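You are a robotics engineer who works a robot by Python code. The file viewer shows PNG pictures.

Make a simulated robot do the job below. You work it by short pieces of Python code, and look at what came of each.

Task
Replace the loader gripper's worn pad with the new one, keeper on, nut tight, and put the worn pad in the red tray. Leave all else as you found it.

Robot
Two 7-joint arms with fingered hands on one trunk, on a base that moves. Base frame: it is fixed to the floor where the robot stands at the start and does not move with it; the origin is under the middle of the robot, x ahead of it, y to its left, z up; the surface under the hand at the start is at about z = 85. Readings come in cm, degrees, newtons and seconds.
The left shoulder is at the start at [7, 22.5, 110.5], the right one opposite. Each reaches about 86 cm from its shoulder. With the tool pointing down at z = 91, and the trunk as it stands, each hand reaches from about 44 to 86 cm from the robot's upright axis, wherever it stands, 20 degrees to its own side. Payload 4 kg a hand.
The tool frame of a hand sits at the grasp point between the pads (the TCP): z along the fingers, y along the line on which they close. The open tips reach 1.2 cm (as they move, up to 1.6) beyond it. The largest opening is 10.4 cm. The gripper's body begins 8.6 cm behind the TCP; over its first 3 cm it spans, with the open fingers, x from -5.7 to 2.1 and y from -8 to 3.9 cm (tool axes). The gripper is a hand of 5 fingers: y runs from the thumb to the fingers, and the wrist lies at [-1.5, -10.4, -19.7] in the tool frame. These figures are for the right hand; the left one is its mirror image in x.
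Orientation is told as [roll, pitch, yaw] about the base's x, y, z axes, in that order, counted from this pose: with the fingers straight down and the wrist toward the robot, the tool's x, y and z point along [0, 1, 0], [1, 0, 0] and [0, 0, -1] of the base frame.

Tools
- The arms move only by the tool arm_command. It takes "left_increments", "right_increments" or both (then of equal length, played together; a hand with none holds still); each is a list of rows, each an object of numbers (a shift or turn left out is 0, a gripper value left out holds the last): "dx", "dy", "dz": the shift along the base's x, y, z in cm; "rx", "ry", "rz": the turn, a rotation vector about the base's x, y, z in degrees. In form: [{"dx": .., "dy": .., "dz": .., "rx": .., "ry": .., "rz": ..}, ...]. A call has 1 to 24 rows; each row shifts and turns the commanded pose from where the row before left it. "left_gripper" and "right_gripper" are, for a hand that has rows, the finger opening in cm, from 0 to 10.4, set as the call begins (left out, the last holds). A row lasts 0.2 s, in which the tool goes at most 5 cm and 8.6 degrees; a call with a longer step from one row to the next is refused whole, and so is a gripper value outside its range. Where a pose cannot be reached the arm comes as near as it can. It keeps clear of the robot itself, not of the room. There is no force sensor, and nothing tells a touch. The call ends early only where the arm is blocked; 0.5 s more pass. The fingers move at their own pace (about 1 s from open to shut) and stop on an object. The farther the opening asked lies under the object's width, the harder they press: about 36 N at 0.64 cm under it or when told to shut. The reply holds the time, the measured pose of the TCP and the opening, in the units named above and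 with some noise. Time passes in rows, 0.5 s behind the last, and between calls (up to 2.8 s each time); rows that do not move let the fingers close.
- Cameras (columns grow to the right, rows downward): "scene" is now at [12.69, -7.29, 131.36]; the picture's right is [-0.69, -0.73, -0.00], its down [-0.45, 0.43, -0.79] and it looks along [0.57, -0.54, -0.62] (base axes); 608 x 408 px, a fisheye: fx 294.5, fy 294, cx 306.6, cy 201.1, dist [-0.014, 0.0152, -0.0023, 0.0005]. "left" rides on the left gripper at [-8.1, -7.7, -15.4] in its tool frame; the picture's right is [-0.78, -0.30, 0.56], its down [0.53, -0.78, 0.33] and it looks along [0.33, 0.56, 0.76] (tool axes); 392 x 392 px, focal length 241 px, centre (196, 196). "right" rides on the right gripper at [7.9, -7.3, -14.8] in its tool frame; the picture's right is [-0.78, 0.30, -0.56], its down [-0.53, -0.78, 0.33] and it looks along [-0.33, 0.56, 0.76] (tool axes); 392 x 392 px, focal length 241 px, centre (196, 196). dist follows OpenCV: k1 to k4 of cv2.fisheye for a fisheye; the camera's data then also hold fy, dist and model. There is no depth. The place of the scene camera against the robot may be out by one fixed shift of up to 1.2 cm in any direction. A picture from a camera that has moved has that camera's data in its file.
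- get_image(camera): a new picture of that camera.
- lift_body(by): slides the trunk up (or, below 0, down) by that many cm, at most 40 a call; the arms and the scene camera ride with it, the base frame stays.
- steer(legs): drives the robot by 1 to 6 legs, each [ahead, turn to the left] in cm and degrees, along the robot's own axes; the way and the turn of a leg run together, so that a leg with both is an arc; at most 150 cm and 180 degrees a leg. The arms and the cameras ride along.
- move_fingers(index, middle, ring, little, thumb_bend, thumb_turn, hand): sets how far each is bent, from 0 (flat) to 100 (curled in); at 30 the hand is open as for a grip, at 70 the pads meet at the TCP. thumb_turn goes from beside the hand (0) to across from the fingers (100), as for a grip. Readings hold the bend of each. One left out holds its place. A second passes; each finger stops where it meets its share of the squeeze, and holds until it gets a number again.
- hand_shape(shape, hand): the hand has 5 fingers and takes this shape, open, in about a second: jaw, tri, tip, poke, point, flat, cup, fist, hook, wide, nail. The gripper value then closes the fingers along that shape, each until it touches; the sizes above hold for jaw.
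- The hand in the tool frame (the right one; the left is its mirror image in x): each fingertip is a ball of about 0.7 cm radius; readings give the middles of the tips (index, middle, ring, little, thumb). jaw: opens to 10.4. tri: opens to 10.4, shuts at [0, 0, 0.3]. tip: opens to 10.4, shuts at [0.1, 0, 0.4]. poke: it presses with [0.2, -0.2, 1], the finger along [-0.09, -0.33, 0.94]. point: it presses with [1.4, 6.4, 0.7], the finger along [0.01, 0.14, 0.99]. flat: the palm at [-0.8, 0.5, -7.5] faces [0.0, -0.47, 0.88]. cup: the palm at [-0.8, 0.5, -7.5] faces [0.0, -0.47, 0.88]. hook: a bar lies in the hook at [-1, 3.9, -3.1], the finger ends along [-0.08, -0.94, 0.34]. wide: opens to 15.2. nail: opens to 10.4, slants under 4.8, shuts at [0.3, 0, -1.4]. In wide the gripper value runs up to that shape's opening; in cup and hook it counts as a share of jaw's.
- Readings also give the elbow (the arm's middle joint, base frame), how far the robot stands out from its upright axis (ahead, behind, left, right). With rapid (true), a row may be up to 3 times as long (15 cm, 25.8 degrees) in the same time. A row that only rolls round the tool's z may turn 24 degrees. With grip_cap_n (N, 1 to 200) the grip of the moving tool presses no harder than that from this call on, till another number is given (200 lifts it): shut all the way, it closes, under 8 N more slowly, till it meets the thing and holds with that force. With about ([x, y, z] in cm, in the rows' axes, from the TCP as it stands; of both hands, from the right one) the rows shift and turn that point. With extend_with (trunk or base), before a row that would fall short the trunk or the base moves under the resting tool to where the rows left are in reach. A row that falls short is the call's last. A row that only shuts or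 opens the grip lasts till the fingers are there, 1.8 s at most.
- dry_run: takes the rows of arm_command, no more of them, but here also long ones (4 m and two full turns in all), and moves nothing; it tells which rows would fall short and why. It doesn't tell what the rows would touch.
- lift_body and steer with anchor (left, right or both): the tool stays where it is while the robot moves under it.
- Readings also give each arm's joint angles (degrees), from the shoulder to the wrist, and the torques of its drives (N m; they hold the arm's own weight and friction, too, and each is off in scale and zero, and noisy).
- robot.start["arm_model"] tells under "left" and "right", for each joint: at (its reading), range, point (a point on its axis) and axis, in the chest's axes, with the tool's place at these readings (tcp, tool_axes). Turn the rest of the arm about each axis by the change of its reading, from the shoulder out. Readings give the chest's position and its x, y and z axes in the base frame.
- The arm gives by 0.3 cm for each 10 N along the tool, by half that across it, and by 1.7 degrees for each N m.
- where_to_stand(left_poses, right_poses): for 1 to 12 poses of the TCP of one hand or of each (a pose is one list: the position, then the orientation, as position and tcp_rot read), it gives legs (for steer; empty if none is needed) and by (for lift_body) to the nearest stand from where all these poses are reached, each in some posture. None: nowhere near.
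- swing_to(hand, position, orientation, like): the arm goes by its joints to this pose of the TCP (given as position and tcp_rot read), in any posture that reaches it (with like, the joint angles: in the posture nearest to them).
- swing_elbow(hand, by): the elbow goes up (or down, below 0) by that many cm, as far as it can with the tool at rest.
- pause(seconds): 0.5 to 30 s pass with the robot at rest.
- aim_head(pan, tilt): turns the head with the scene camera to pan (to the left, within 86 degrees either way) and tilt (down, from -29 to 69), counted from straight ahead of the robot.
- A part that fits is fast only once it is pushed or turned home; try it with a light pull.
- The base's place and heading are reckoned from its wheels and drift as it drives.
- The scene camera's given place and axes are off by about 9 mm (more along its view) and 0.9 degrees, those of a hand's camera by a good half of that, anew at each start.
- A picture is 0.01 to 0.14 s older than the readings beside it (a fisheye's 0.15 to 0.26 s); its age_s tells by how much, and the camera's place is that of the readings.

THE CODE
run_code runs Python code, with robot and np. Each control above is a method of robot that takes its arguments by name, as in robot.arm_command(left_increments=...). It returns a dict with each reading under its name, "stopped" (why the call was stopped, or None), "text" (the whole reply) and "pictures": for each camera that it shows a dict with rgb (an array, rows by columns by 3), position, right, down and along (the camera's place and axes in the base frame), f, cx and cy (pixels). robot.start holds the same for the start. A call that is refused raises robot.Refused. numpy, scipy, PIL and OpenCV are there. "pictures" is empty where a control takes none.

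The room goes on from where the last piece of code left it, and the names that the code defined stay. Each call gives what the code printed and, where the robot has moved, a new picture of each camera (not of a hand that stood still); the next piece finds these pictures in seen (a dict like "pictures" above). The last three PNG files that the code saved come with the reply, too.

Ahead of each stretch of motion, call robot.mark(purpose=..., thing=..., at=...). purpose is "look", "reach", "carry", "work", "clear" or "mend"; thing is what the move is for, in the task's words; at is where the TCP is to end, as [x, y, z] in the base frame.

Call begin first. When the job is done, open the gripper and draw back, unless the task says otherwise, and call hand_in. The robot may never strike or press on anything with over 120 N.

Request:
begin()

```text
The code runs in /workdir/runs/start0.
t: 0.0
left_position: [50.14, -9.08, 117.45]
left_tcp_rot: [0.0, 0.0, 0.0]
left_gripper_width: 10.38
left_shape: jaw
left_bend: [30.0, 30.0, 30.0, 30.0, 30.0, 97.0]
left_fingertips: [[-0.55, 5.81, 0.29], [1.07, 5.91, 0.37], [2.75, 6.04, -0.03], [4.37, 5.7, -1.88], [0.0, -5.94, 0.2]]
left_joint angles: [124.3, 2.6, -83.5, 79.6, -93.8, 95.8, -103.4]
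left_joint torques: [14.01, 3.79, 6.09, -2.25, -0.66, -0.26, 0.09]
left_elbow: [34.22, 21.73, 129.29]
right_position: [35.14, -42.14, 117.82]
right_tcp_rot: [0.0, 0.0, 0.0]
right_gripper_width: 10.33
right_shape: jaw
right_bend: [30.0, 30.0, 30.0, 30.0, 30.0, 97.0]
right_fingertips: [[0.61, 5.83, 0.3], [-1.06, 5.94, 0.38], [-2.76, 5.82, 0.02], [-4.31, 5.73, -1.94], [-0.02, -6.04, 0.2]]
right_joint angles: [41.0, 122.8, -7.3, 113.4, 119.8, -75.5, 16.2]
right_joint torques: [1.95, 9.06, 4.91, -4.25, -0.28, 0.81, -0.03]
right_elbow: [-3.09, -50.15, 124.9]
trunk travel left (down, up): [-60.0, 34.0]
robot x, y, heading: [-0.43, -0.18, 0.2]
stands out: [57.7, 27.0, 30.8, 57.9]
chest position: [0.05, -0.08, 110.42]
chest axes: [[1.0, 0.0, -0.0001], [0.0, 1.0, 0.0002], [0.0001, -0.0002, 1.0]]
head pan, tilt: [-43.4, 38.2]
at 0 s; pictures: scene, right, left
```

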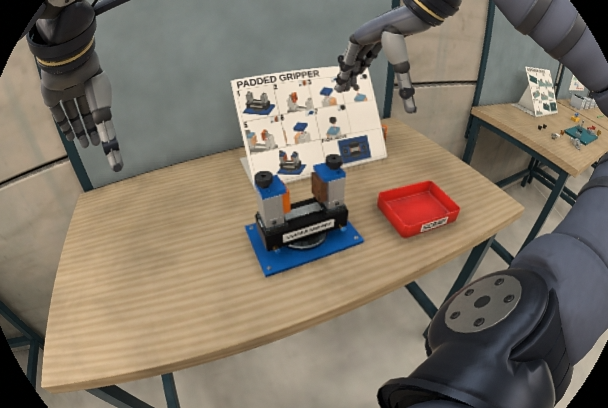

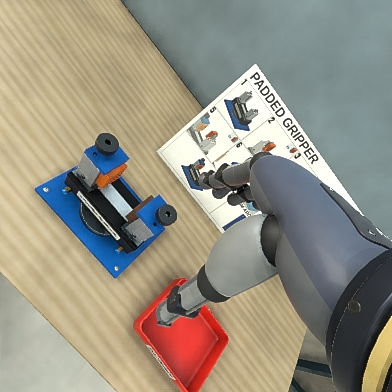

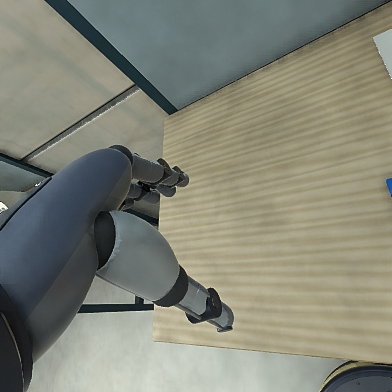

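```python
from PIL import Image
import cv2, json
print(robot.start.keys())
P=robot.start['pictures']
for k,v in P.items():
    print(k,{a:(b if a!='rgb' else b.shape) for a,b in v.items()})
def up(img,box,s,name):
    x0,y0,x1,y1=box
    im=Image.fromarray(img[y0:y1,x0:x1]).resize(((x1-x0)*s,(y1-y0)*s),Image.LANCZOS); im.save(name)
up(P['scene']['rgb'],(220,55,400,195),6,'a.png')
up(P['scene']['rgb'],(230,140,470,290),5,'b.png')
up(P['right']['rgb'],(20,50,350,300),4,'c.png')
print(robot.start['arm_model'])
```

```text
dict_keys(['stopped', 'text', 't', 'left_position', 'left_tcp_rot', 'left_gripper_width', 'left_shape', 'left_bend', 'left_fingertips', 'left_joint angles', 'left_joint torques', 'left_elbow', 'right_position', 'right_tcp_rot', 'right_gripper_width', 'right_shape', 'right_bend', 'right_fingertips', 'right_joint angles', 'right_joint torques', 'right_elbow', 'trunk travel left (down, up)', 'robot x, y, heading', 'stands out', 'chest position', 'chest axes', 'head pan, tilt', 'pictures', 'arm_model'])
scene {'position': array([ 12.69,  -7.29, 131.36]), 'right': array([-6.874e-01, -7.262e-01, -1.000e-04]), 'down': array([-0.4491,  0.4252, -0.7858]), 'along': array([ 0.5707, -0.5402, -0.6184]), 'f': 294.5, 'cx': 306.6, 'cy': 201.1, 'fy': 294.0, 'dist': array([-0.014 ,  0.0152, -0.0023,  0.0005]), 'model': 'fisheye', 'age_s': 0.224, 'rgb': (408, 608, 3)}
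right {'position': array([ 27.81, -34.2 , 132.6 ]), 'right': array([ 0.296 , -0.7756,  0.5575]), 'down': array([-0.7766, -0.5351, -0.3323]), 'along': array([ 0.556 , -0.3346, -0.7608]), 'f': 241.1, 'cx': 196.0, 'cy': 196.0, 'age_s': 0.074, 'rgb': (392, 392, 3)}
left {'position': array([ 42.3 , -17.31, 133.05]), 'right': array([-0.2946, -0.7767, -0.5567]), 'down': array([-0.7778,  0.5333, -0.3325]), 'along': array([ 0.5552,  0.3351, -0.7612]), 'f': 241.1, 'cx': 196.0, 'cy': 196.0, 'age_s': 0.078, 'rgb': (392, 392, 3)}
{'left': {'at': [124.32, 2.63, -83.49, 79.59, -93.81, 95.79, -103.38], 'range': [[-66.0, 170.0], [-23.0, 147.0], [-147.0, 147.0], [2.0, 144.0], [-164.0, 164.0], [-115.0, 115.0], [-172.0, 172.0]], 'point': [[6.99, 15.52, 0.0], [6.99, 22.52, 0.0], [15.15, 22.98, 5.58], [34.16, 22.06, 18.83], [37.01, 12.9, 22.07], [39.61, -7.5, 26.7], [42.92, -7.5, 22.31]], 'axis': [[0.0, -1.0, 0.0002], [-0.5639, 0.0002, 0.8258], [-0.8249, -0.046, -0.5633], [0.5646, -0.1134, -0.8175], [-0.1233, 0.9678, -0.2194], [0.7768, 0.2317, 0.5856], [-0.602, 0.0001, 0.7985]], 'slides': [False, False, False, False, False, False, False], 'tcp': [50.06, -9.0, 6.98], 'tool_axes': [[-0.0001, 1.0, -0.0002], [1.0, 0.0001, 0.0002], [0.0002, -0.0002, -1.0]]}, 'right': {'at': [40.98, 122.81, -7.35, 113.39, 119.78, -75.53, 16.19], 'range': [[-66.0, 170.0], [-23.0, 147.0], [-147.0, 147.0], [2.0, 144.0], [-164.0, 164.0], [-115.0, 115.0], [-172.0, 172.0]], 'point': [[6.99, -15.48, 0.01], [6.99, -22.48, 0.01], [3.47, -30.8, 4.06], [-3.1, -50.35, 14.65], [5.75, -49.27, 19.43], [24.57, -43.58, 27.02], [27.89, -43.58, 22.63]], 'axis': [[0.0, -1.0, 0.0002], [-0.7548, -0.0001, -0.6559], [-0.3554, -0.8404, 0.4091], [-0.4502, 0.5375, 0.713], [0.8929, 0.2701, 0.3602], [0.2227, -0.9603, 0.1679], [0.602, 0.0, -0.7985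]], 'slides': [False, False, False, False, False, False, False], 'tcp': [35.02, -42.08, 7.3], 'tool_axes': [[0.0, 1.0, -0.0001], [1.0, 0.0, 0.0002], [0.0002, -0.0001, -1.0]]}}
at 0 s; pictures: a.png, b.png, c.png
```

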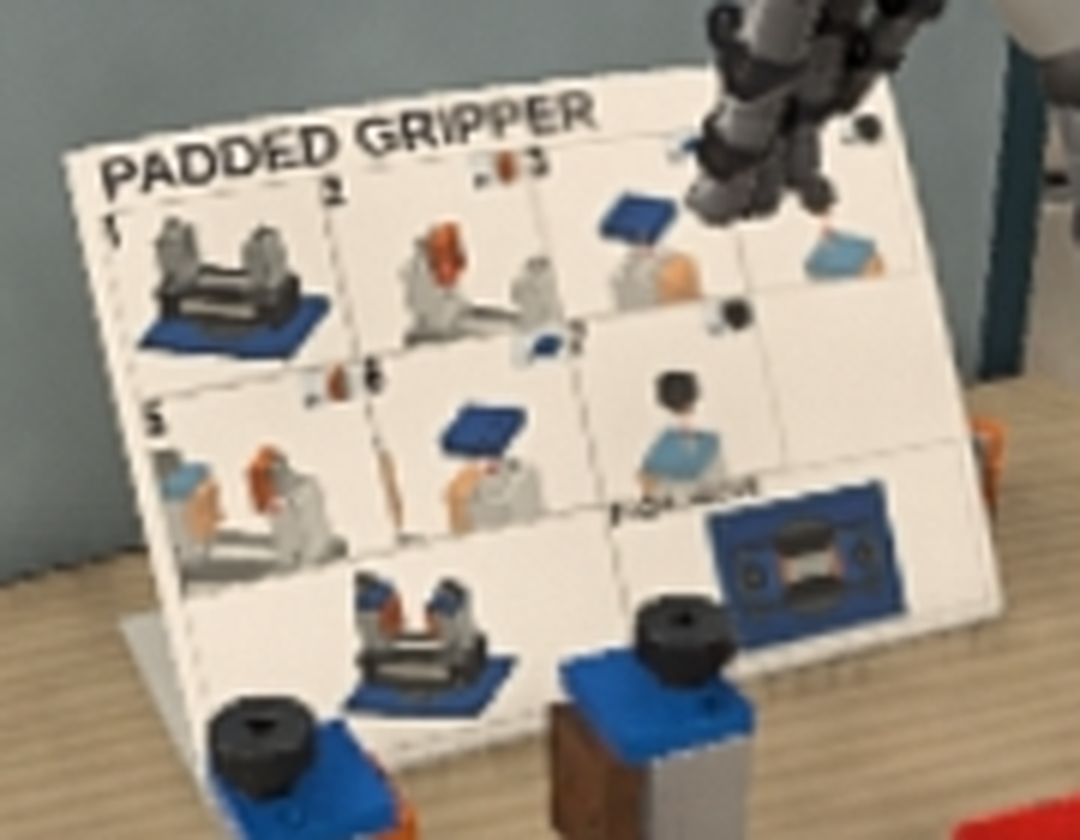

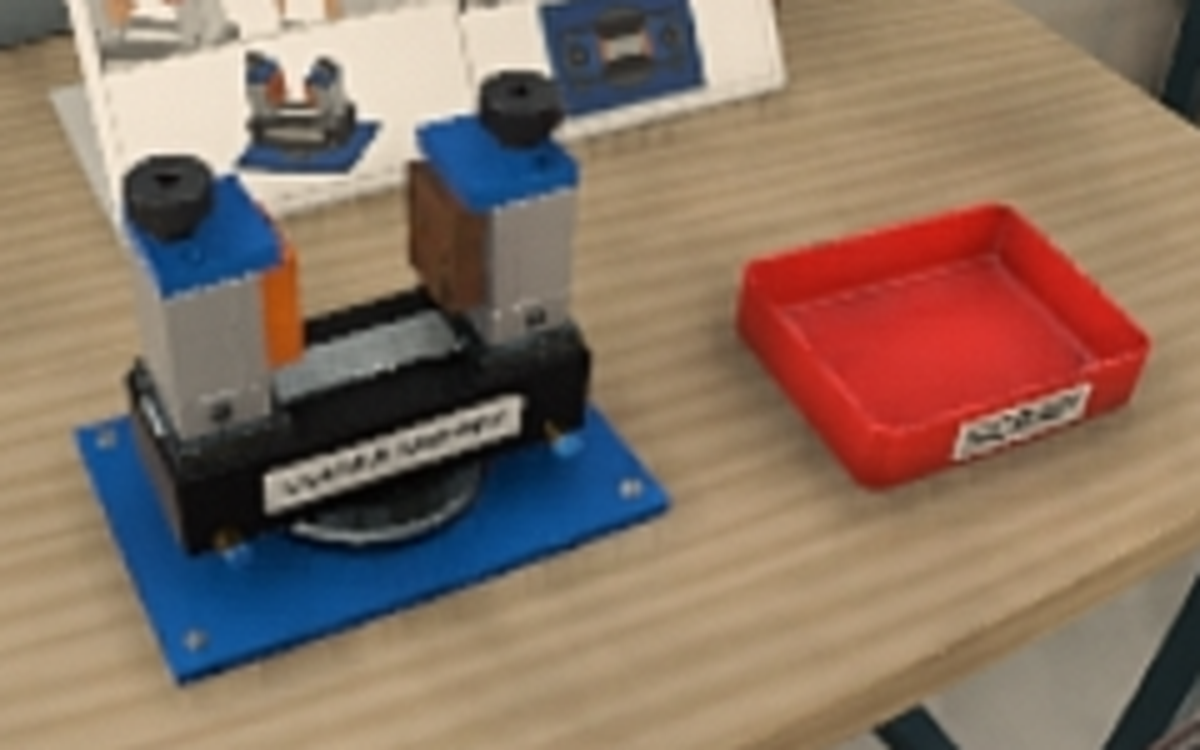

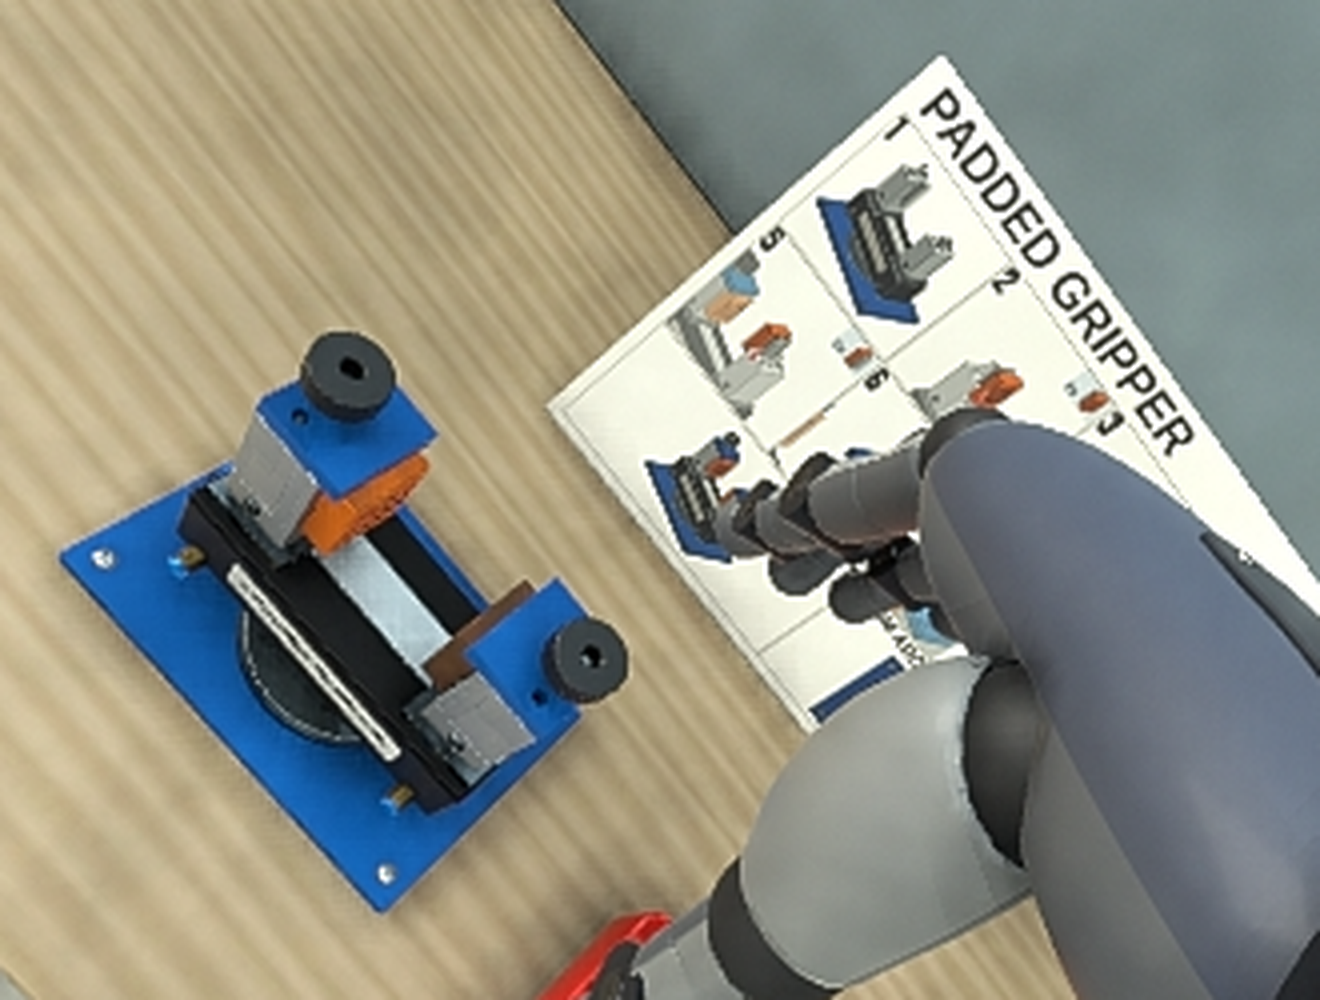

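```python
def ray(p,u,v):
    if p.get('model')=='fisheye':
        x=(u-p['cx'])/p['f']; y=(v-p['cy'])/p['fy']; rd=np.hypot(x,y); th=rd; k=p['dist']
        for _ in range(20):
            th=rd/(1+k[0]*th**2+k[1]*th**4+k[2]*th**6+k[3]*th**8)
        s=np.sin(th)/max(rd,1e-9); d=np.array([x*s,y*s,np.cos(th)])
    else:
        d=np.array([(u-p['cx'])/p['f'],(v-p['cy'])/p['f'],1.]); d/=np.linalg.norm(d)
    return np.array(p['position'],float), d[0]*np.array(p['right'])+d[1]*np.array(p['down'])+d[2]*np.array(p['along'])
def proj(p,X):
    X=np.array(X,float)-p['position']; x,y,z=X@np.array(p['right']),X@np.array(p['down']),X@np.array(p['along'])
    if p.get('model')=='fisheye':
        r=np.hypot(x,y); th=np.arctan2(r,z); k=p['dist']; td=th*(1+k[0]*th**2+k[1]*th**4+k[2]*th**6+k[3]*th**8)
        return np.array([p['cx']+p['f']*td*x/r,p['cy']+p['fy']*td*y/r])
    return np.array([p['cx']+p['f']*x/z,p['cy']+p['f']*y/z])
def onz(p,u,v,z):
    o,d=ray(p,u,v); return o+d*(z-o[2])/d[2]
def tri(*obs):
    A=np.zeros((3,3));b=np.zeros(3);R=[ray(*o) for o in obs]
    for o,d in R:
        M=np.eye(3)-np.outer(d,d);A+=M;b+=M@o
    X=np.linalg.solve(A,b)
    return X.round(2),[round(float(np.linalg.norm(np.cross(X-o,d))),2) for o,d in R]
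def avg(cam,n=6):
    L=[]
    for i in range(n):
        r=robot.get_image(camera=cam); p=r['pictures'][cam]; L.append(p['rgb'].astype(float))
    p=dict(p); p['rgb']=np.clip(np.mean(L,0),0,255).astype(np.uint8); return p
S0=avg('scene');R0=avg('right')
def sb(u,v): return (230+(u+.5)/5-.5,140+(v+.5)/5-.5)
def rc(u,v): return (20+(u+.5)/4-.5,50+(v+.5)/4-.5)
for n,a,b in [('nutL',(168,180),(350,368)),('nutR',(519,92),(590,656)),('baseFL',(180,680),(60,555)),('baseFR',(669,505),(382,910)),('screwFL',(194,638),(103,557)),('screwFR',(631,488),(387,873)),('holeR',(541,165),(540,697)),('holeL',(194,253),(299,416))]:
    print(n,tri((S0,*sb(*a)),(R0,*rc(*b))))
for n,uv in [('table FL',(42,388)),('BL',(79,194)),('FR',(524,208)),('BR',(397,119)),('orange',(385,132)),('board BL',(250,192)),('board BR',(387,157))]:
    print(n,onz(S0,*uv,85).round(1))
up(S0['rgb'],(340,90,440,190),9,'a.png')
up(S0['rgb'],(220,55,400,195),6,'b.png')
up(S0['rgb'],(240,140,370,280),8,'c.png')
```

```text
nutL (array([ 48.96, -31.58, 102.93]), [0.42, 0.42])
nutR (array([ 43.41, -43.44, 104.3 ]), [0.2, 0.2])
baseFL (array([ 44.  , -25.66,  84.8 ]), [0.08, 0.08])
baseFR (array([ 35.88, -45.32,  86.99]), [0.37, 0.37])
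screwFL (array([ 44.65, -27.1 ,  85.62]), [0.02, 0.02])
screwFR (array([ 37.37, -44.62,  87.43]), [0.28, 0.28])
holeR (array([ 42.13, -43.22, 101.85]), [0.05, 0.05])
holeL (array([ 47.27, -31.13, 100.96]), [0.29, 0.29])
table FL [48.4 26.6 85. ]
BL [110.9   5.1  85. ]
FR [  7.5 -93.5  85. ]
BR [  70.5 -116.1   85. ]
orange [ 66.1 -99.6  85. ]
board BL [ 68.8 -39.5  85. ]
board BR [ 54.4 -83.1  85. ]
at 0 s; pictures: a.png, b.png, c.png
```

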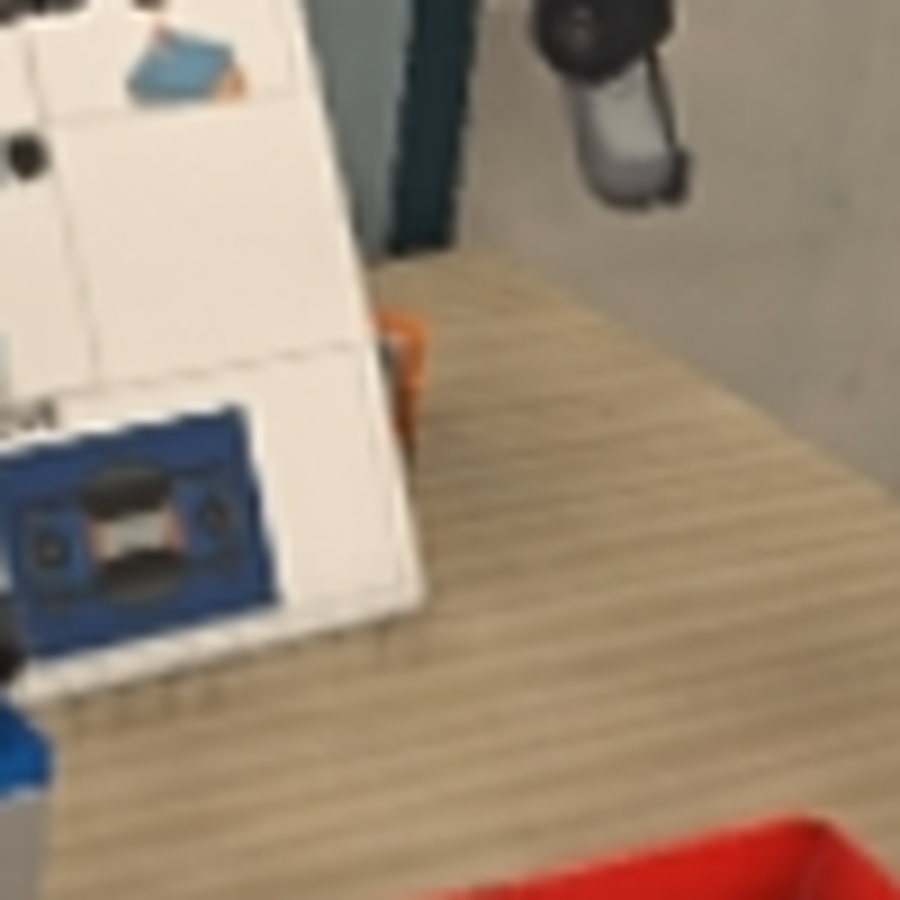

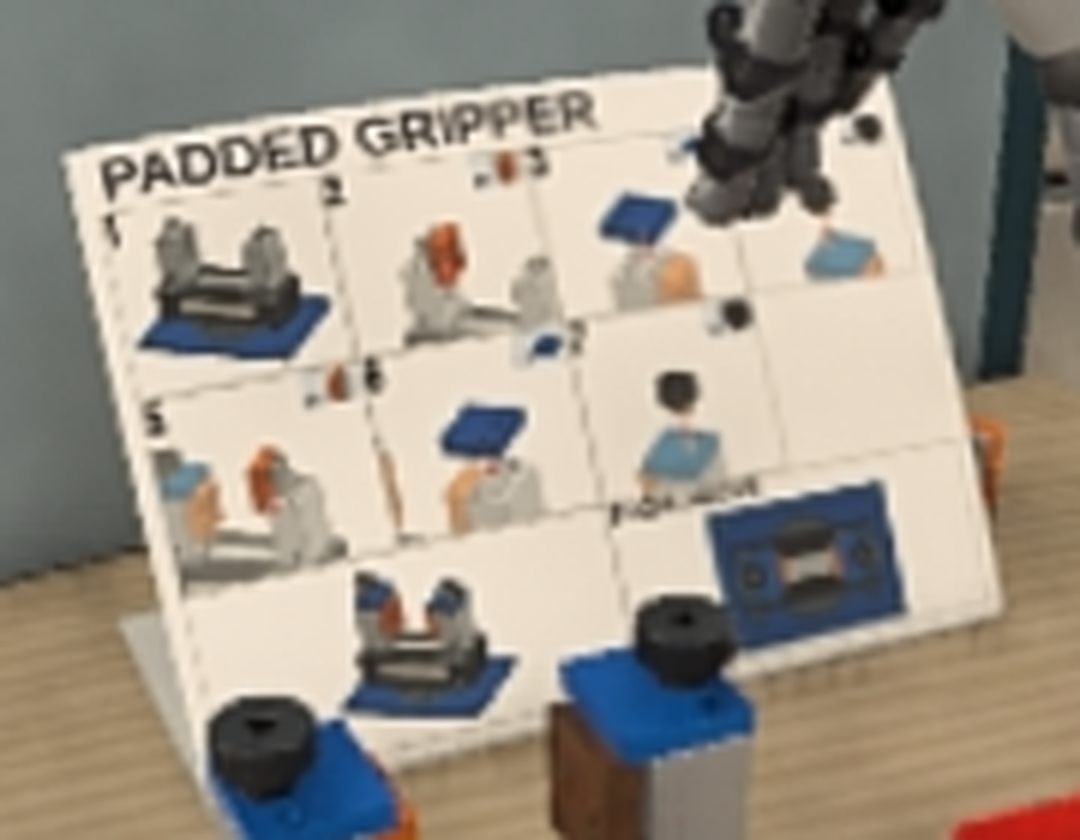

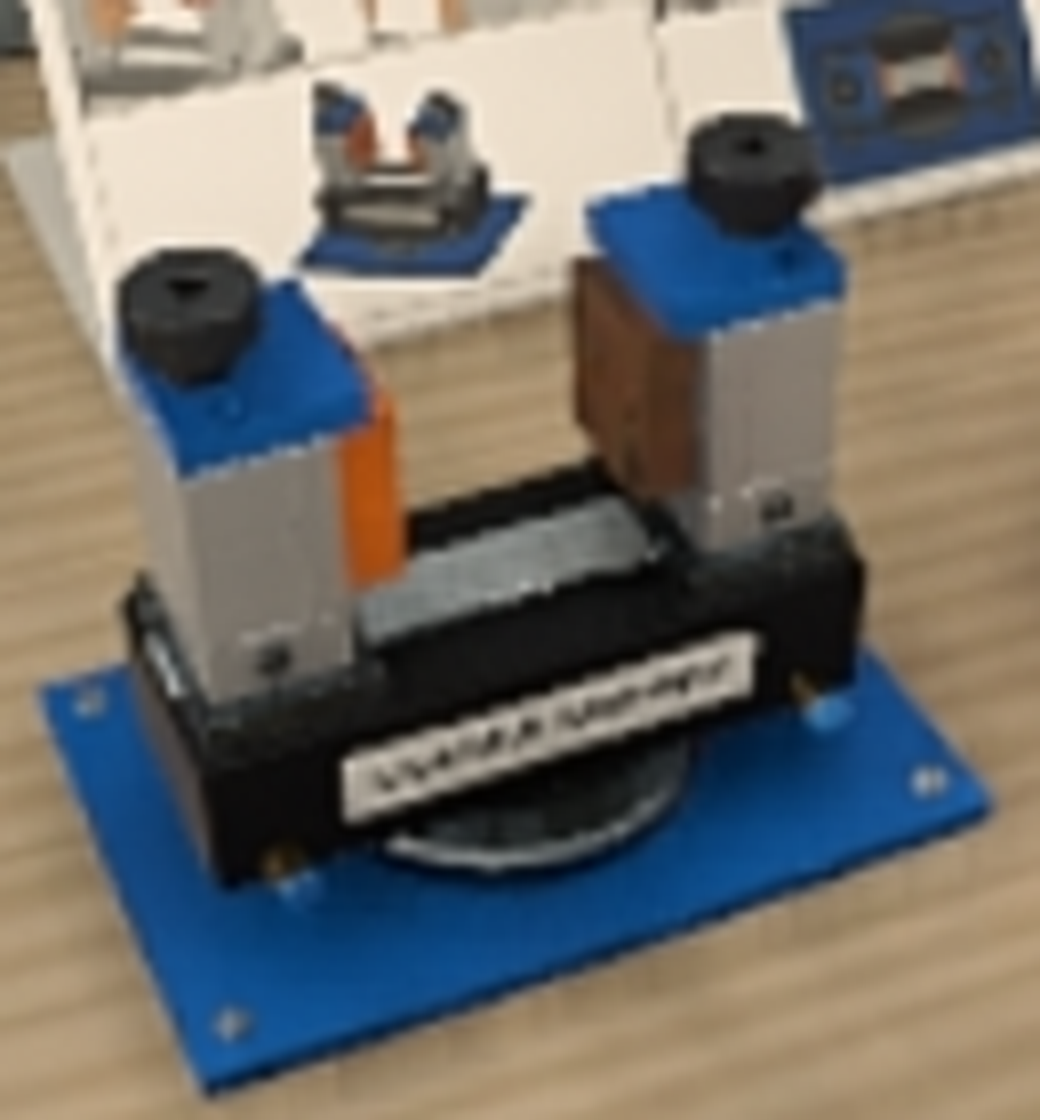

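```python
A=np.array([np.cos(np.radians(-18.8)),np.sin(np.radians(-18.8)),0]);B=np.array([-A[1],A[0],0])
def ab(X): return np.array([X@A,X@B,X[2]]).round(1)
for n,uv,z in [('t2 corner',(578,171),85),('t2 back',(472,108),85),('leg foot R',(432,330),0),('leg t2',(528,245),0),('tray FL',(404,226),89),('tray FR',(459,208),89),('tray BR',(430,181),89),('tray BL',(379,193),89),('pad top',(385,126),90),('edge',(300,328),85),('edge',(450,257),85)]:
    print(n,ab(onz(S0,*uv,z)))
print(tri((S0,230.5,81),(R0,*rc(945,56))),ab(tri((S0,230.5,81),(R0,*rc(945,56)))[0]))
print(ab(tri((S0,250,192),(R0,*rc(548,408)))[0]))
Image.fromarray(S0['rgb']).resize((1520,1020),Image.LANCZOS).save('a.png')
```

```text
t2 corner [  36.8 -148.1   85. ]
t2 back [ 106.4 -147.6   85. ]
leg foot R [ 43.6 -86.    0. ]
leg t2 [  50.8 -198.4    0. ]
tray FL [ 46.5 -40.9  89. ]
tray FR [ 45.  -58.5  89. ]
tray BR [ 57.3 -59.6  89. ]
tray BL [ 58.8 -42.8  89. ]
pad top [ 90.3 -68.8  90. ]
edge [ 36.3 -11.6  85. ]
edge [ 36.4 -47.9  85. ]
(array([ 81.95, -45.66, 111.08]), [1.04, 1.04]) [ 92.3 -16.8 111.1]
[ 78.5 -16.1  83.7]
at 0 s; pictures: a.png
```

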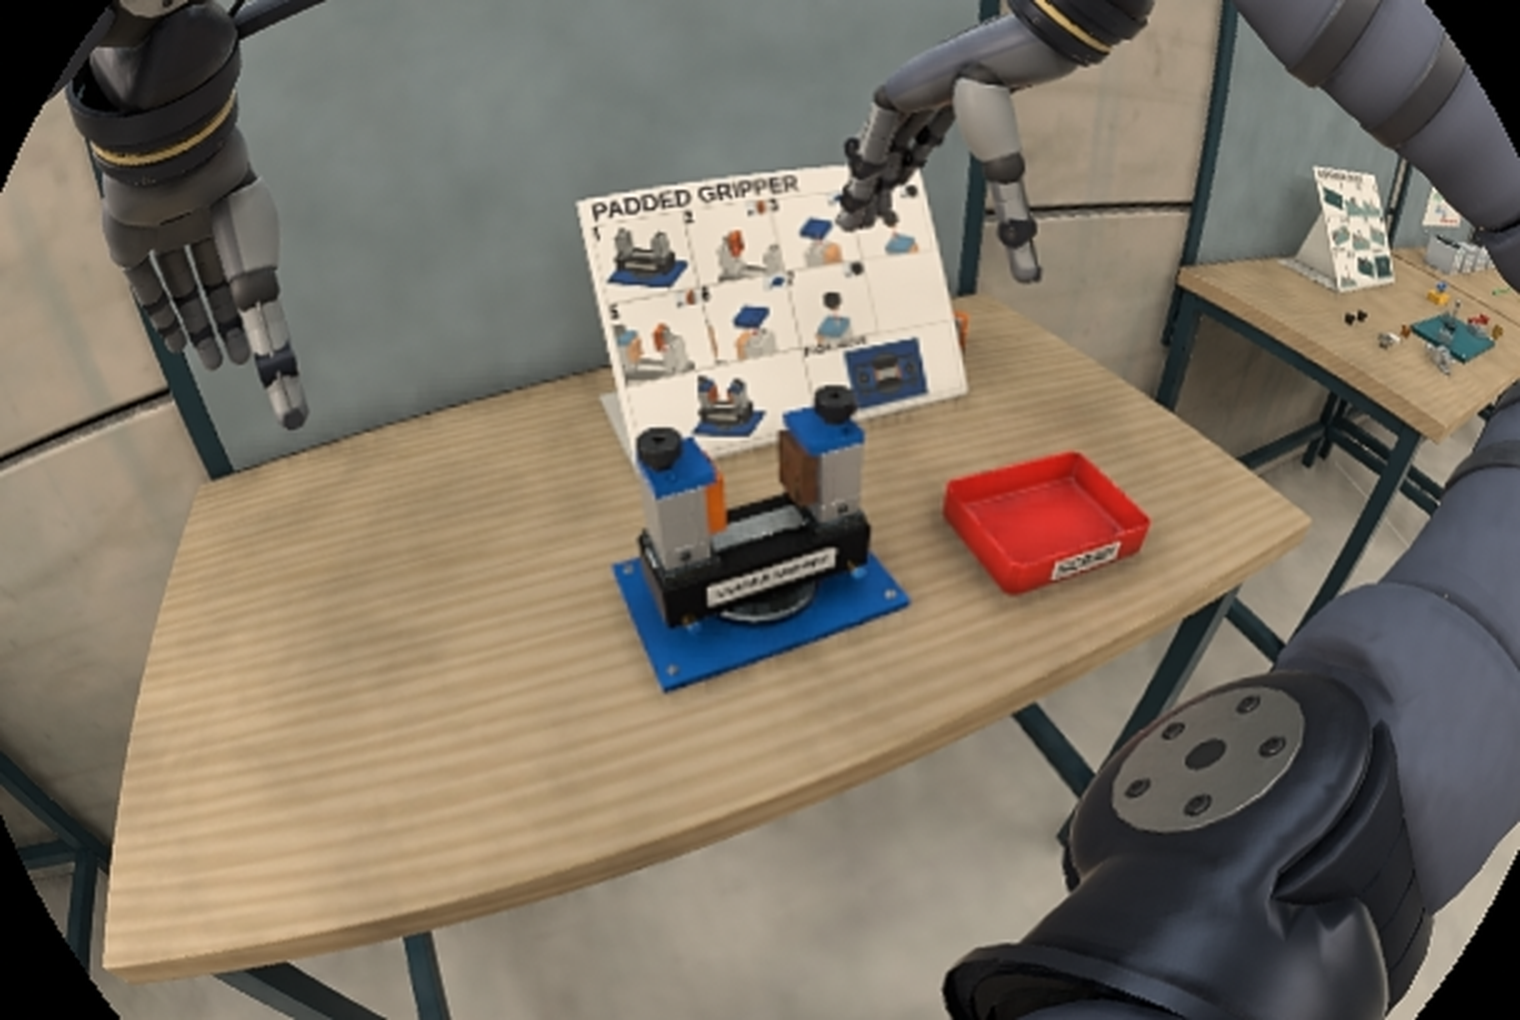

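```python
robot.mark(purpose='reach',thing='new pad',at=[63.4,-94.3,100])
r=robot.steer(legs=[[0,-107],[60,0]]); print(r['text'])
r=robot.aim_head(pan=80,tilt=32); print(r['text'])
```

```text
t: 8.0
left_position: [-42.09, -102.16, 117.65]
left_tcp_rot: [0.0, -0.1, -107.9]
left_gripper_width: 10.38
left_shape: jaw
left_bend: [30.0, 30.0, 30.0, 30.0, 30.0, 97.0]
left_fingertips: [[-0.55, 5.81, 0.29], [1.07, 5.91, 0.37], [2.75, 6.04, -0.03], [4.37, 5.7, -1.88], [0.0, -5.94, 0.2]]
left_joint angles: [124.3, 2.6, -83.5, 79.6, -93.8, 95.8, -103.4]
left_joint torques: [14.1, 3.87, 5.87, -2.27, -0.72, -0.25, 0.15]
left_elbow: [-7.73, -96.71, 129.34]
right_position: [-68.94, -77.65, 117.82]
right_tcp_rot: [0.0, -0.1, -107.9]
right_gripper_width: 10.33
right_shape: jaw
right_bend: [30.0, 30.0, 30.0, 30.0, 30.0, 97.0]
right_fingertips: [[0.61, 5.83, 0.3], [-1.06, 5.94, 0.38], [-2.76, 5.82, 0.02], [-4.31, 5.73, -1.94], [-0.02, -6.04, 0.2]]
right_joint angles: [41.0, 122.8, -7.3, 113.3, 119.8, -75.7, 16.2]
right_joint torques: [2.23, 9.17, 4.43, -3.96, -0.36, 0.91, 0.03]
right_elbow: [-65.28, -38.94, 125.32]
trunk travel left (down, up): [-60.0, 34.0]
robot x, y, heading: [-18.16, -57.42, -107.9]
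stands out: [57.5, 27.0, 30.8, 58.0]
chest position: [-18.11, -57.29, 110.6]
chest axes: [[-0.307, -0.9517, 0.0012], [0.9517, -0.307, 0.0002], [0.0002, 0.0012, 1.0]]
head pan, tilt: [-43.4, 38.2]
t: 10.4
left_position: [-42.19, -102.3, 117.39]
left_tcp_rot: [0.0, 0.0, -107.9]
left_gripper_width: 10.38
left_shape: jaw
left_bend: [30.0, 30.0, 30.0, 30.0, 30.0, 97.0]
left_fingertips: [[-0.55, 5.81, 0.29], [1.07, 5.91, 0.37], [2.75, 6.04, -0.03], [4.37, 5.7, -1.88], [0.0, -5.94, 0.2]]
left_joint angles: [124.3, 2.6, -83.5, 79.6, -93.8, 95.8, -103.4]
left_joint torques: [13.9, 3.7, 6.02, -2.3, -0.68, -0.27, 0.09]
left_elbow: [-7.73, -96.71, 129.34]
right_position: [-68.89, -77.74, 117.7]
right_tcp_rot: [0.0, 0.0, -107.9]
right_gripper_width: 10.33
right_shape: jaw
right_bend: [30.0, 30.0, 30.0, 30.0, 30.0, 97.0]
right_fingertips: [[0.61, 5.83, 0.3], [-1.06, 5.94, 0.38], [-2.76, 5.82, 0.02], [-4.31, 5.73, -1.94], [-0.02, -6.04, 0.2]]
right_joint angles: [41.0, 122.8, -7.3, 113.3, 119.8, -75.6, 16.2]
right_joint torques: [2.13, 9.31, 4.97, -4.39, -0.28, 0.79, 0.0]
right_elbow: [-65.28, -38.94, 125.32]
trunk travel left (down, up): [-60.0, 34.0]
robot x, y, heading: [-18.16, -57.41, -107.9]
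stands out: [57.7, 27.0, 30.8, 58.0]
chest position: [-18.23, -57.47, 110.44]
chest axes: [[-0.3069, -0.9517, -0.0001], [0.9517, -0.3069, 0.0002], [-0.0002, 0.0, 1.0]]
head pan, tilt: [80.1, 32.1]
at 10 s; pictures: scene, right, left
```

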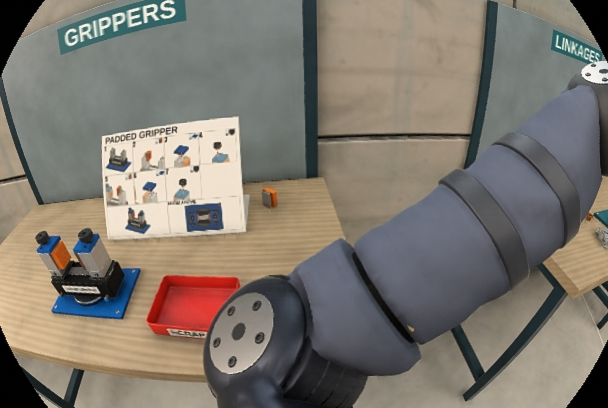

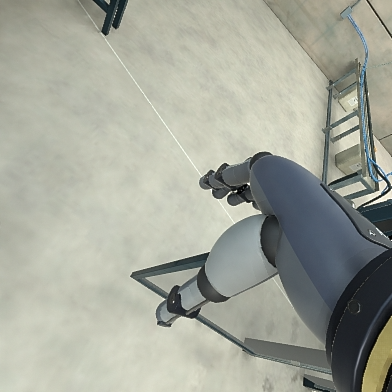

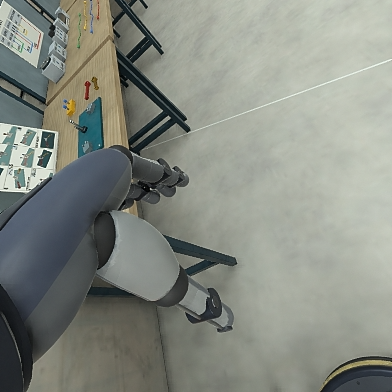

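```python
S1=avg('scene',8)
print({a:b for a,b in S1.items() if a!='rgb'})
up(S1['rgb'],(245,175,295,220),20,'a.png')
up(S1['rgb'],(95,110,255,245),7,'b.png')
up(S1['rgb'],(25,220,155,330),9,'c.png')
```

```text
{'position': array([ -9.93, -67.35, 132.52]), 'right': array([-4.664e-01, -8.846e-01, -1.000e-04]), 'down': array([-0.4699,  0.2479, -0.8472]), 'along': array([ 0.7495, -0.3951, -0.5312]), 'f': 294.5, 'cx': 306.6, 'cy': 201.1, 'fy': 294.0, 'dist': array([-0.014 ,  0.0152, -0.0023,  0.0005]), 'model': 'fisheye', 'age_s': 0.231}
at 10 s; pictures: a.png, b.png, c.png
```

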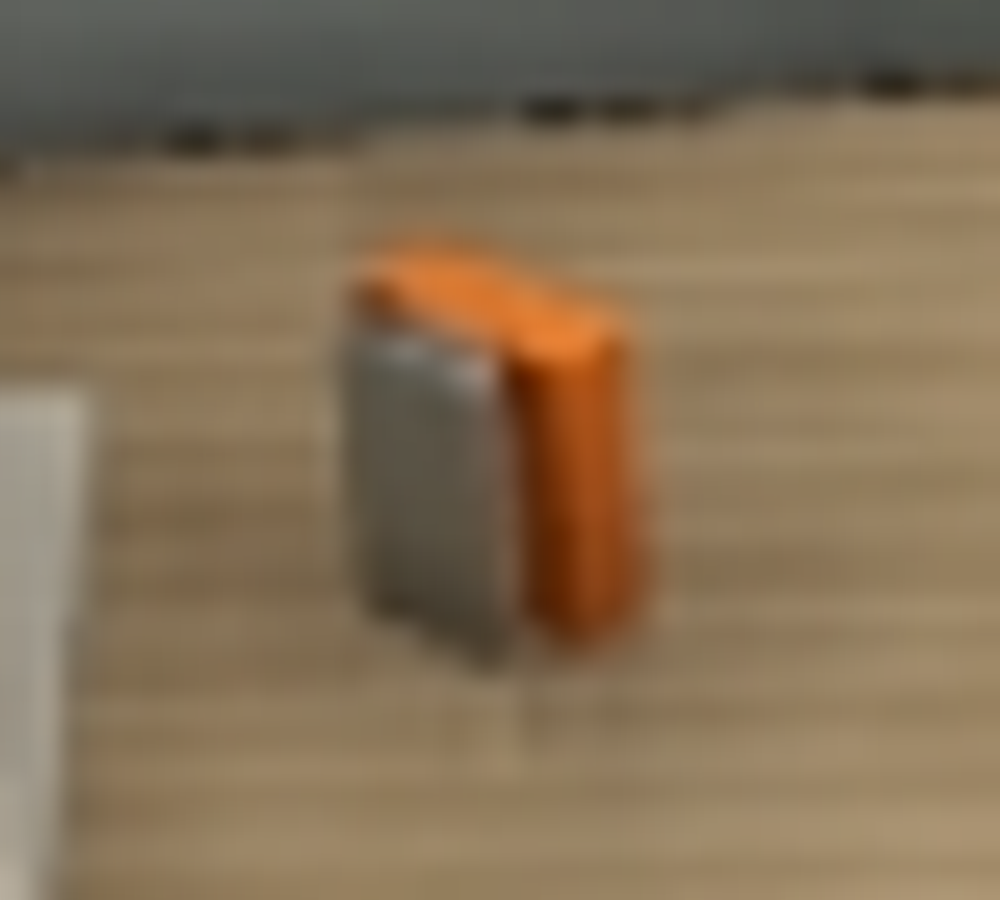

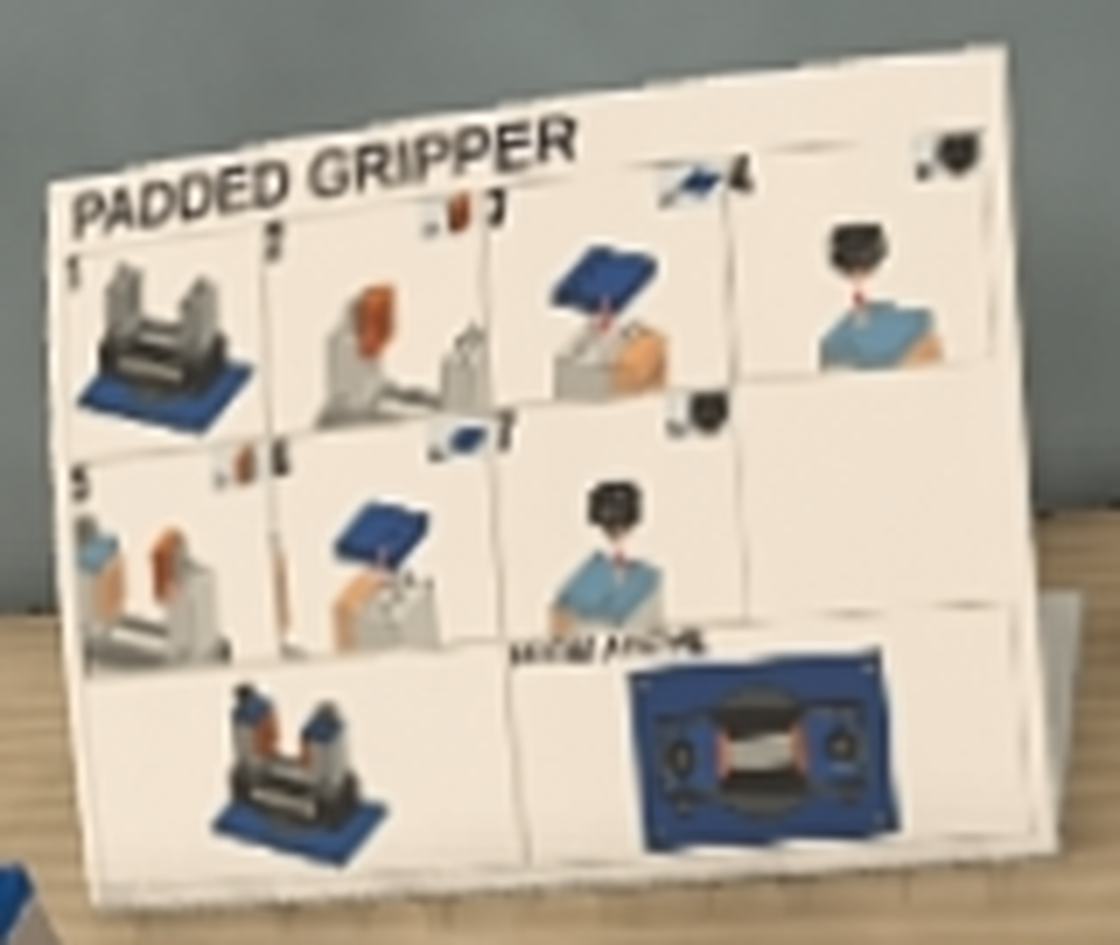

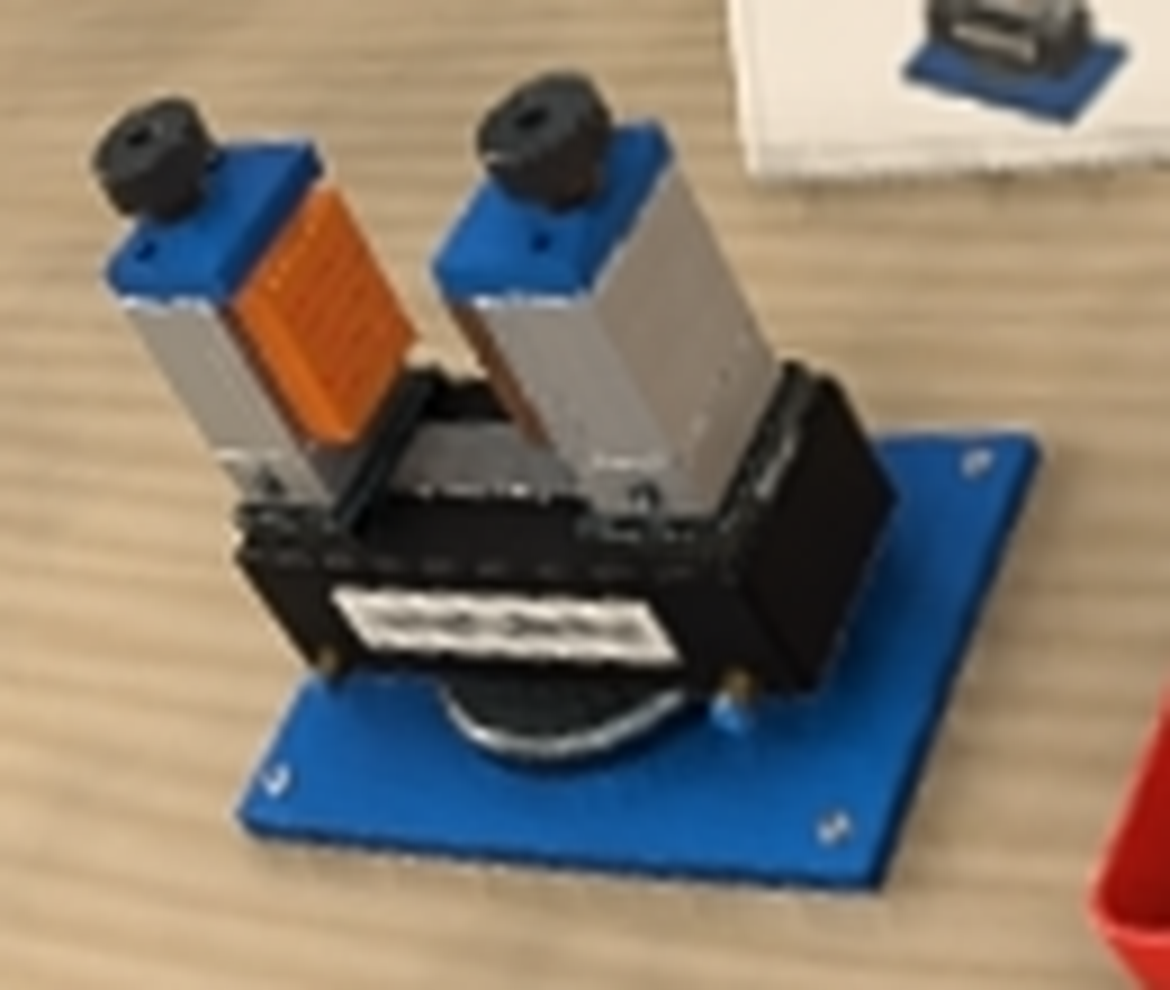

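```python
def zp(box,s): return lambda u,v:(box[0]+(u+.5)/s-.5,box[1]+(v+.5)/s-.5)
z=zp((245,175),20)
for n,uv,h in [('bot near',(575,655),85),('tongue near bot',(495,670),85),('tongue far bot',(370,610),85),('top near back',(520,360),90),('top near front',(630,325),90),('top far back',(355,280),90),('top far front',(440,235),90)]:
    X=onz(S1,*z(*uv),h); print(n,X.round(1),ab(X))
z=zp((25,220),9)
for n,uv,h in [('nutR',(533,122),103.5),('nutL',(138,137),103.5),('sFL',(275,778),85.8),('sFR',(833,828),85.8),('sBR',(977,460),85.8)]:
    X=onz(S1,*z(*uv),h); print(n,X.round(1),ab(X))
for n,uv,h in [('board BR',(246,231),85),('board foot back',(249,195),85),('table BR',(323,177),85),('tray BL',(162,275),89),('tray BR',(239,277),89),('tray FL',(147,320),89)]:
    X=onz(S1,*uv,h); print(n,X.round(1),ab(X))
print('base',ab(np.array([-18.16,-57.41,0])))

from scipy.spatial.transform import Rotation as Rot
from scipy.optimize import least_squares
AM=robot.start['arm_model']
RD=np.array([[0,1,0],[1,0,0],[0,0,-1.]]).T
def Rrpy(rpy): return Rot.from_euler('xyz',rpy,degrees=True).as_matrix()@RD
def rpy_of(R): return Rot.from_matrix(R@RD.T).as_euler('xyz',degrees=True)
def fk(h,q,pts=False):
    m=AM[h]; R=np.eye(3); t=np.zeros(3); P=[]
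    for i in range(7):
        p=np.array(m['point'][i]); a=np.array(m['axis'][i]); a=a/np.linalg.norm(a)
        P.append(R@p+t)
        Ri=Rot.from_rotvec(a*np.radians(q[i]-m['at'][i])).as_matrix()
        t=t+R@(p-Ri@p); R=R@Ri
    T=(R@np.array(m['tcp'])+t, R@np.array(m['tool_axes']).T)
    return (T+(P,)) if pts else T
def chest(r): return np.array(r['chest position']),np.array(r['chest axes']).T
c,C=chest(r)
for h in ('left','right'):
    p,R=fk(h,r[h+'_joint angles']); print(C@p+c,rpy_of(C@R),r[h+'_position'])
```

```text
bot near [ 58.7 -92.4  85. ] [ 85.3 -68.6  85. ]
tongue near bot [ 58.8 -91.2  85. ] [ 85.1 -67.4  85. ]
tongue far bot [ 61.2 -90.1  85. ] [ 87.  -65.6  85. ]
top near back [ 59. -92.  90.] [ 85.5 -68.1  90. ]
top near front [ 59.2 -93.8  90. ] [ 86.2 -69.7  90. ]
top far back [ 62.3 -90.7  90. ] [ 88.2 -65.8  90. ]
top far front [ 63.  -92.3  90. ] [ 89.4 -67.1  90. ]
nutR [ 40.7 -45.7 103.5] [ 53.3 -30.1 103.5]
nutL [ 45.3 -33.3 103.5] [ 53.6 -16.9 103.5]
sFL [ 42.4 -27.7  85.8] [ 49.  -12.6  85.8]
sFR [ 35.6 -45.7  85.8] [ 48.4 -31.8  85.8]
sBR [ 47.5 -50.2  85.8] [ 61.2 -32.2  85.8]
board BR [ 51.4 -81.5  85. ] [ 74.9 -60.6  85. ]
board foot back [ 68.9 -88.2  85. ] [ 93.7 -61.3  85. ]
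table BR [  68.5 -115.2   85. ] [102. -87.  85.]
tray BL [ 39.5 -58.2  89. ] [ 56.1 -42.4  89. ]
tray BR [ 32.2 -74.   89. ] [ 54.3 -59.7  89. ]
tray FL [ 28.2 -53.6  89. ] [ 44.  -41.7  89. ]
base [  1.3 -60.2   0. ]
[ -42.1686808  -102.32969211  117.37855832] [ 4.90955377e-02  2.44949293e-02 -1.07907141e+02] [-42.19, -102.3, 117.39]
[-69.045526   -77.86977803 117.78690796] [ 4.41208512e-02 -4.45783642e-02 -1.07922903e+02] [-68.89, -77.74, 117.7]
at 10 s; pictures: none, as the robot has not moved
```

```python
def tb(a,b,z): return a*A+b*B+np.array([0,0,z])
def Rz(d): return Rot.from_euler('z',d,degrees=True).as_matrix()
def ik(h,p,R,c,C,q0,w=1e-3):
    pl=C.T@(np.array(p)-c); Rl=C.T@R; rg=np.array(AM[h]['range'])
    def f(q):
        pp,RR=fk(h,q); return np.r_[pp-pl,Rot.from_matrix(RR@Rl.T).as_rotvec()*30,w*(q-q0)]
    s=least_squares(f,np.clip(q0,rg[:,0]+3.1,rg[:,1]-3.1),bounds=(rg[:,0]+3,rg[:,1]-3))
    return s.x,np.linalg.norm(s.fun[:6])
qR=np.array(r['right_joint angles']);qL=np.array(r['left_joint angles'])
for hd,fw,zc in [(35,5,118),(45,6,118),(35,5,110.4)]:
    c=tb(1.3+fw*np.cos(np.radians(hd)),-60.2+fw*np.sin(np.radians(hd)),zc);C=Rz(hd-18.8)
    print('stand',hd,fw,zc)
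    for h,L in [('right',[((87,-67.6,100),37),((87,-67.6,89),37),((65,-43,89),100),((65,-43,89),150),((65,-43,89),170),((53.3,-30,103),130),((53.3,-30,103),60),((53.3,-30,103),0),((53.3,-30,103),-30)]),('left',[((53.3,-26,99),-2),((65,-43,89),-20),((50,-50,89),-2)])]:
        q=qR if h=='right' else qL
        for P,y in L:
            q,e=ik(h,tb(*P),Rrpy([0,0,y-18.8]),c,C,q); el=C@fk(h,q,True)[2][3]+c
            print(' ',h,P,y,q.round(0),round(e,2),ab(el))
```

```text
stand 35 5 118
  right (87, -67.6, 100) 37 [ 60.  64. -38.  67.  74. -70.  -9.] 0.0 [ 52.3 -87.6 111.6]
  right (87, -67.6, 89) 37 [ 47.  63. -39.  64.  75. -56. -11.] 0.0 [ 51.2 -87.7 108.1]
  right (65, -43, 89) 100 [ 51.  47. -47.  88.  86. -71. -39.] 0.0 [ 52.9 -79.6 104.1]
  right (65, -43, 89) 150 [  62.   33.  -50.   61.   95. -100.  -91.] 0.0 [ 54.7 -70.4 105.7]
  right (65, -43, 89) 170 [  67.   27.  -55.   51.   93. -111. -111.] 0.0 [ 54.9 -66.5 107.3]
  right (53.3, -30, 103) 130 [ 69.  22. -47.  82.  90. -93. -42.] 0.0 [ 54.6 -63.7 108.2]
  right (53.3, -30, 103) 60 [  60.   20.  -42.  108.   43. -100.   31.] 0.0 [ 52.6 -63.9 103.3]
  right (53.3, -30, 103) 0 [  90.   17.  -82.   99.   56. -112.  107.] 0.0 [ 54.9 -59.8 118.5]
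  right (53.3, -30, 103) -30 [ 104.    9.  -99.   85.   79. -112.  136.] 0.0 [ 52.  -55.8 125.4]
  left (53.3, -26, 99) -2 [  96.   24.  -96.   96. -109.   56. -138.] 0.0 [ 16.7  -7.6 120.9]
  left (65, -43, 89) -20 [  82.  -11.  -96.   56. -104.   46. -162.] 0.0 [ 28.8 -23.2 113.4]
  left (50, -50, 89) -2 [  78.   -4.  -96.   99. -138.   74. -107.] 0.0 [ 26.8 -19.9 110.9]
stand 45 6 118
  right (87, -67.6, 100) 37 [ 29.  87. -23.  73.  92. -59.  -9.] 0.0 [ 51.6 -88.3 116.9]
  right (87, -67.6, 89) 37 [ 19.  83. -27.  70.  95. -44. -13.] 0.0 [ 51.7 -87.8 114.2]
  right (65, -43, 89) 100 [ 35.  65. -35.  98.  92. -65. -37.] 0.0 [ 54.2 -80.6 106.6]
  right (65, -43, 89) 150 [ 50.  51. -41.  75. 100. -99. -87.] 0.0 [ 56.4 -71.7 105.1]
  right (65, -43, 89) 170 [  56.   45.  -45.   68.   97. -110. -105.] 0.0 [ 57.  -68.1 105.6]
  right (53.3, -30, 103) 130 [ 62.  38. -39.  95.  93. -94. -36.] 0.0 [ 57.3 -63.4 106.8]
  right (53.3, -30, 103) 60 [  54.   34.  -34.  119.   47. -103.   36.] 0.0 [ 55.5 -62.9 102.9]
  right (53.3, -30, 103) 0 [  95.   33.  -88.  112.   63. -112.  116.] 0.0 [ 58.2 -58.4 120.8]
  right (53.3, -30, 103) -30 [ 108.   24. -104.   99.   84. -112.  144.] 0.0 [ 55.6 -54.4 127. ]
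  left (53.3, -26, 99) -2 [  95.    9.  -95.   86. -106.   55. -143.] 0.0 [ 15.5  -9.6 120.5]
  left (65, -43, 89) -20 [  76.  -20.  -90.   53. -110.   47. -168.] 2.71 [ 24.7 -23.5 110.9]
  left (50, -50, 89) -2 [  72.  -16.  -93.   91. -140.   74. -116.] 0.0 [ 23.2 -21.8 108.1]
stand 35 5 110.4
  right (87, -67.6, 100) 37 [ 72.  63. -39.  64.  72. -80.  -9.] 0.0 [ 53.6 -86.1 106.8]
  right (87, -67.6, 89) 37 [ 56.  65. -40.  67.  75. -65.  -9.] 0.0 [ 51.9 -88.  103.3]
  right (65, -43, 89) 100 [ 58.  48. -45.  90.  89. -78. -33.] 0.0 [ 54.3 -79.2  99.5]
  right (65, -43, 89) 150 [  68.   33.  -49.   63.   98. -106.  -85.] 0.0 [ 55.7 -70.2 101.1]
  right (65, -43, 89) 170 [  77.   30.  -64.   54.  105. -112. -105.] 0.0 [ 56.3 -67.4 104.7]
  right (53.3, -30, 103) 130 [ 85.  25. -59.  78. 104. -90. -40.] 0.0 [ 56.2 -64.4 108.8]
  right (53.3, -30, 103) 60 [ 82.  27. -57. 104.  63. -93.  41.] 0.0 [ 56.4 -65.8 107.3]
  right (53.3, -30, 103) 0 [ 102.   17.  -84.   95.   67. -112.  105.] 0.0 [ 54.1 -60.  117.6]
  right (53.3, -30, 103) -30 [ 115.    8. -102.   81.   89. -112.  131.] 0.0 [ 50.  -56.4 123.9]
  left (53.3, -26, 99) -2 [ 100.   24.  -89.   94. -102.   64. -143.] 0.0 [ 16.5  -7.9 116.1]
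  left (65, -43, 89) -20 [  89.   -9.  -91.   59. -101.   53. -163.] 0.0 [ 28.8 -22.4 109.6]
  left (50, -50, 89) -2 [  89.   -4.  -92.  102. -127.   76. -106.] 0.0 [ 27.5 -19.5 109.5]
at 10 s; pictures: none, as the robot has not moved
```

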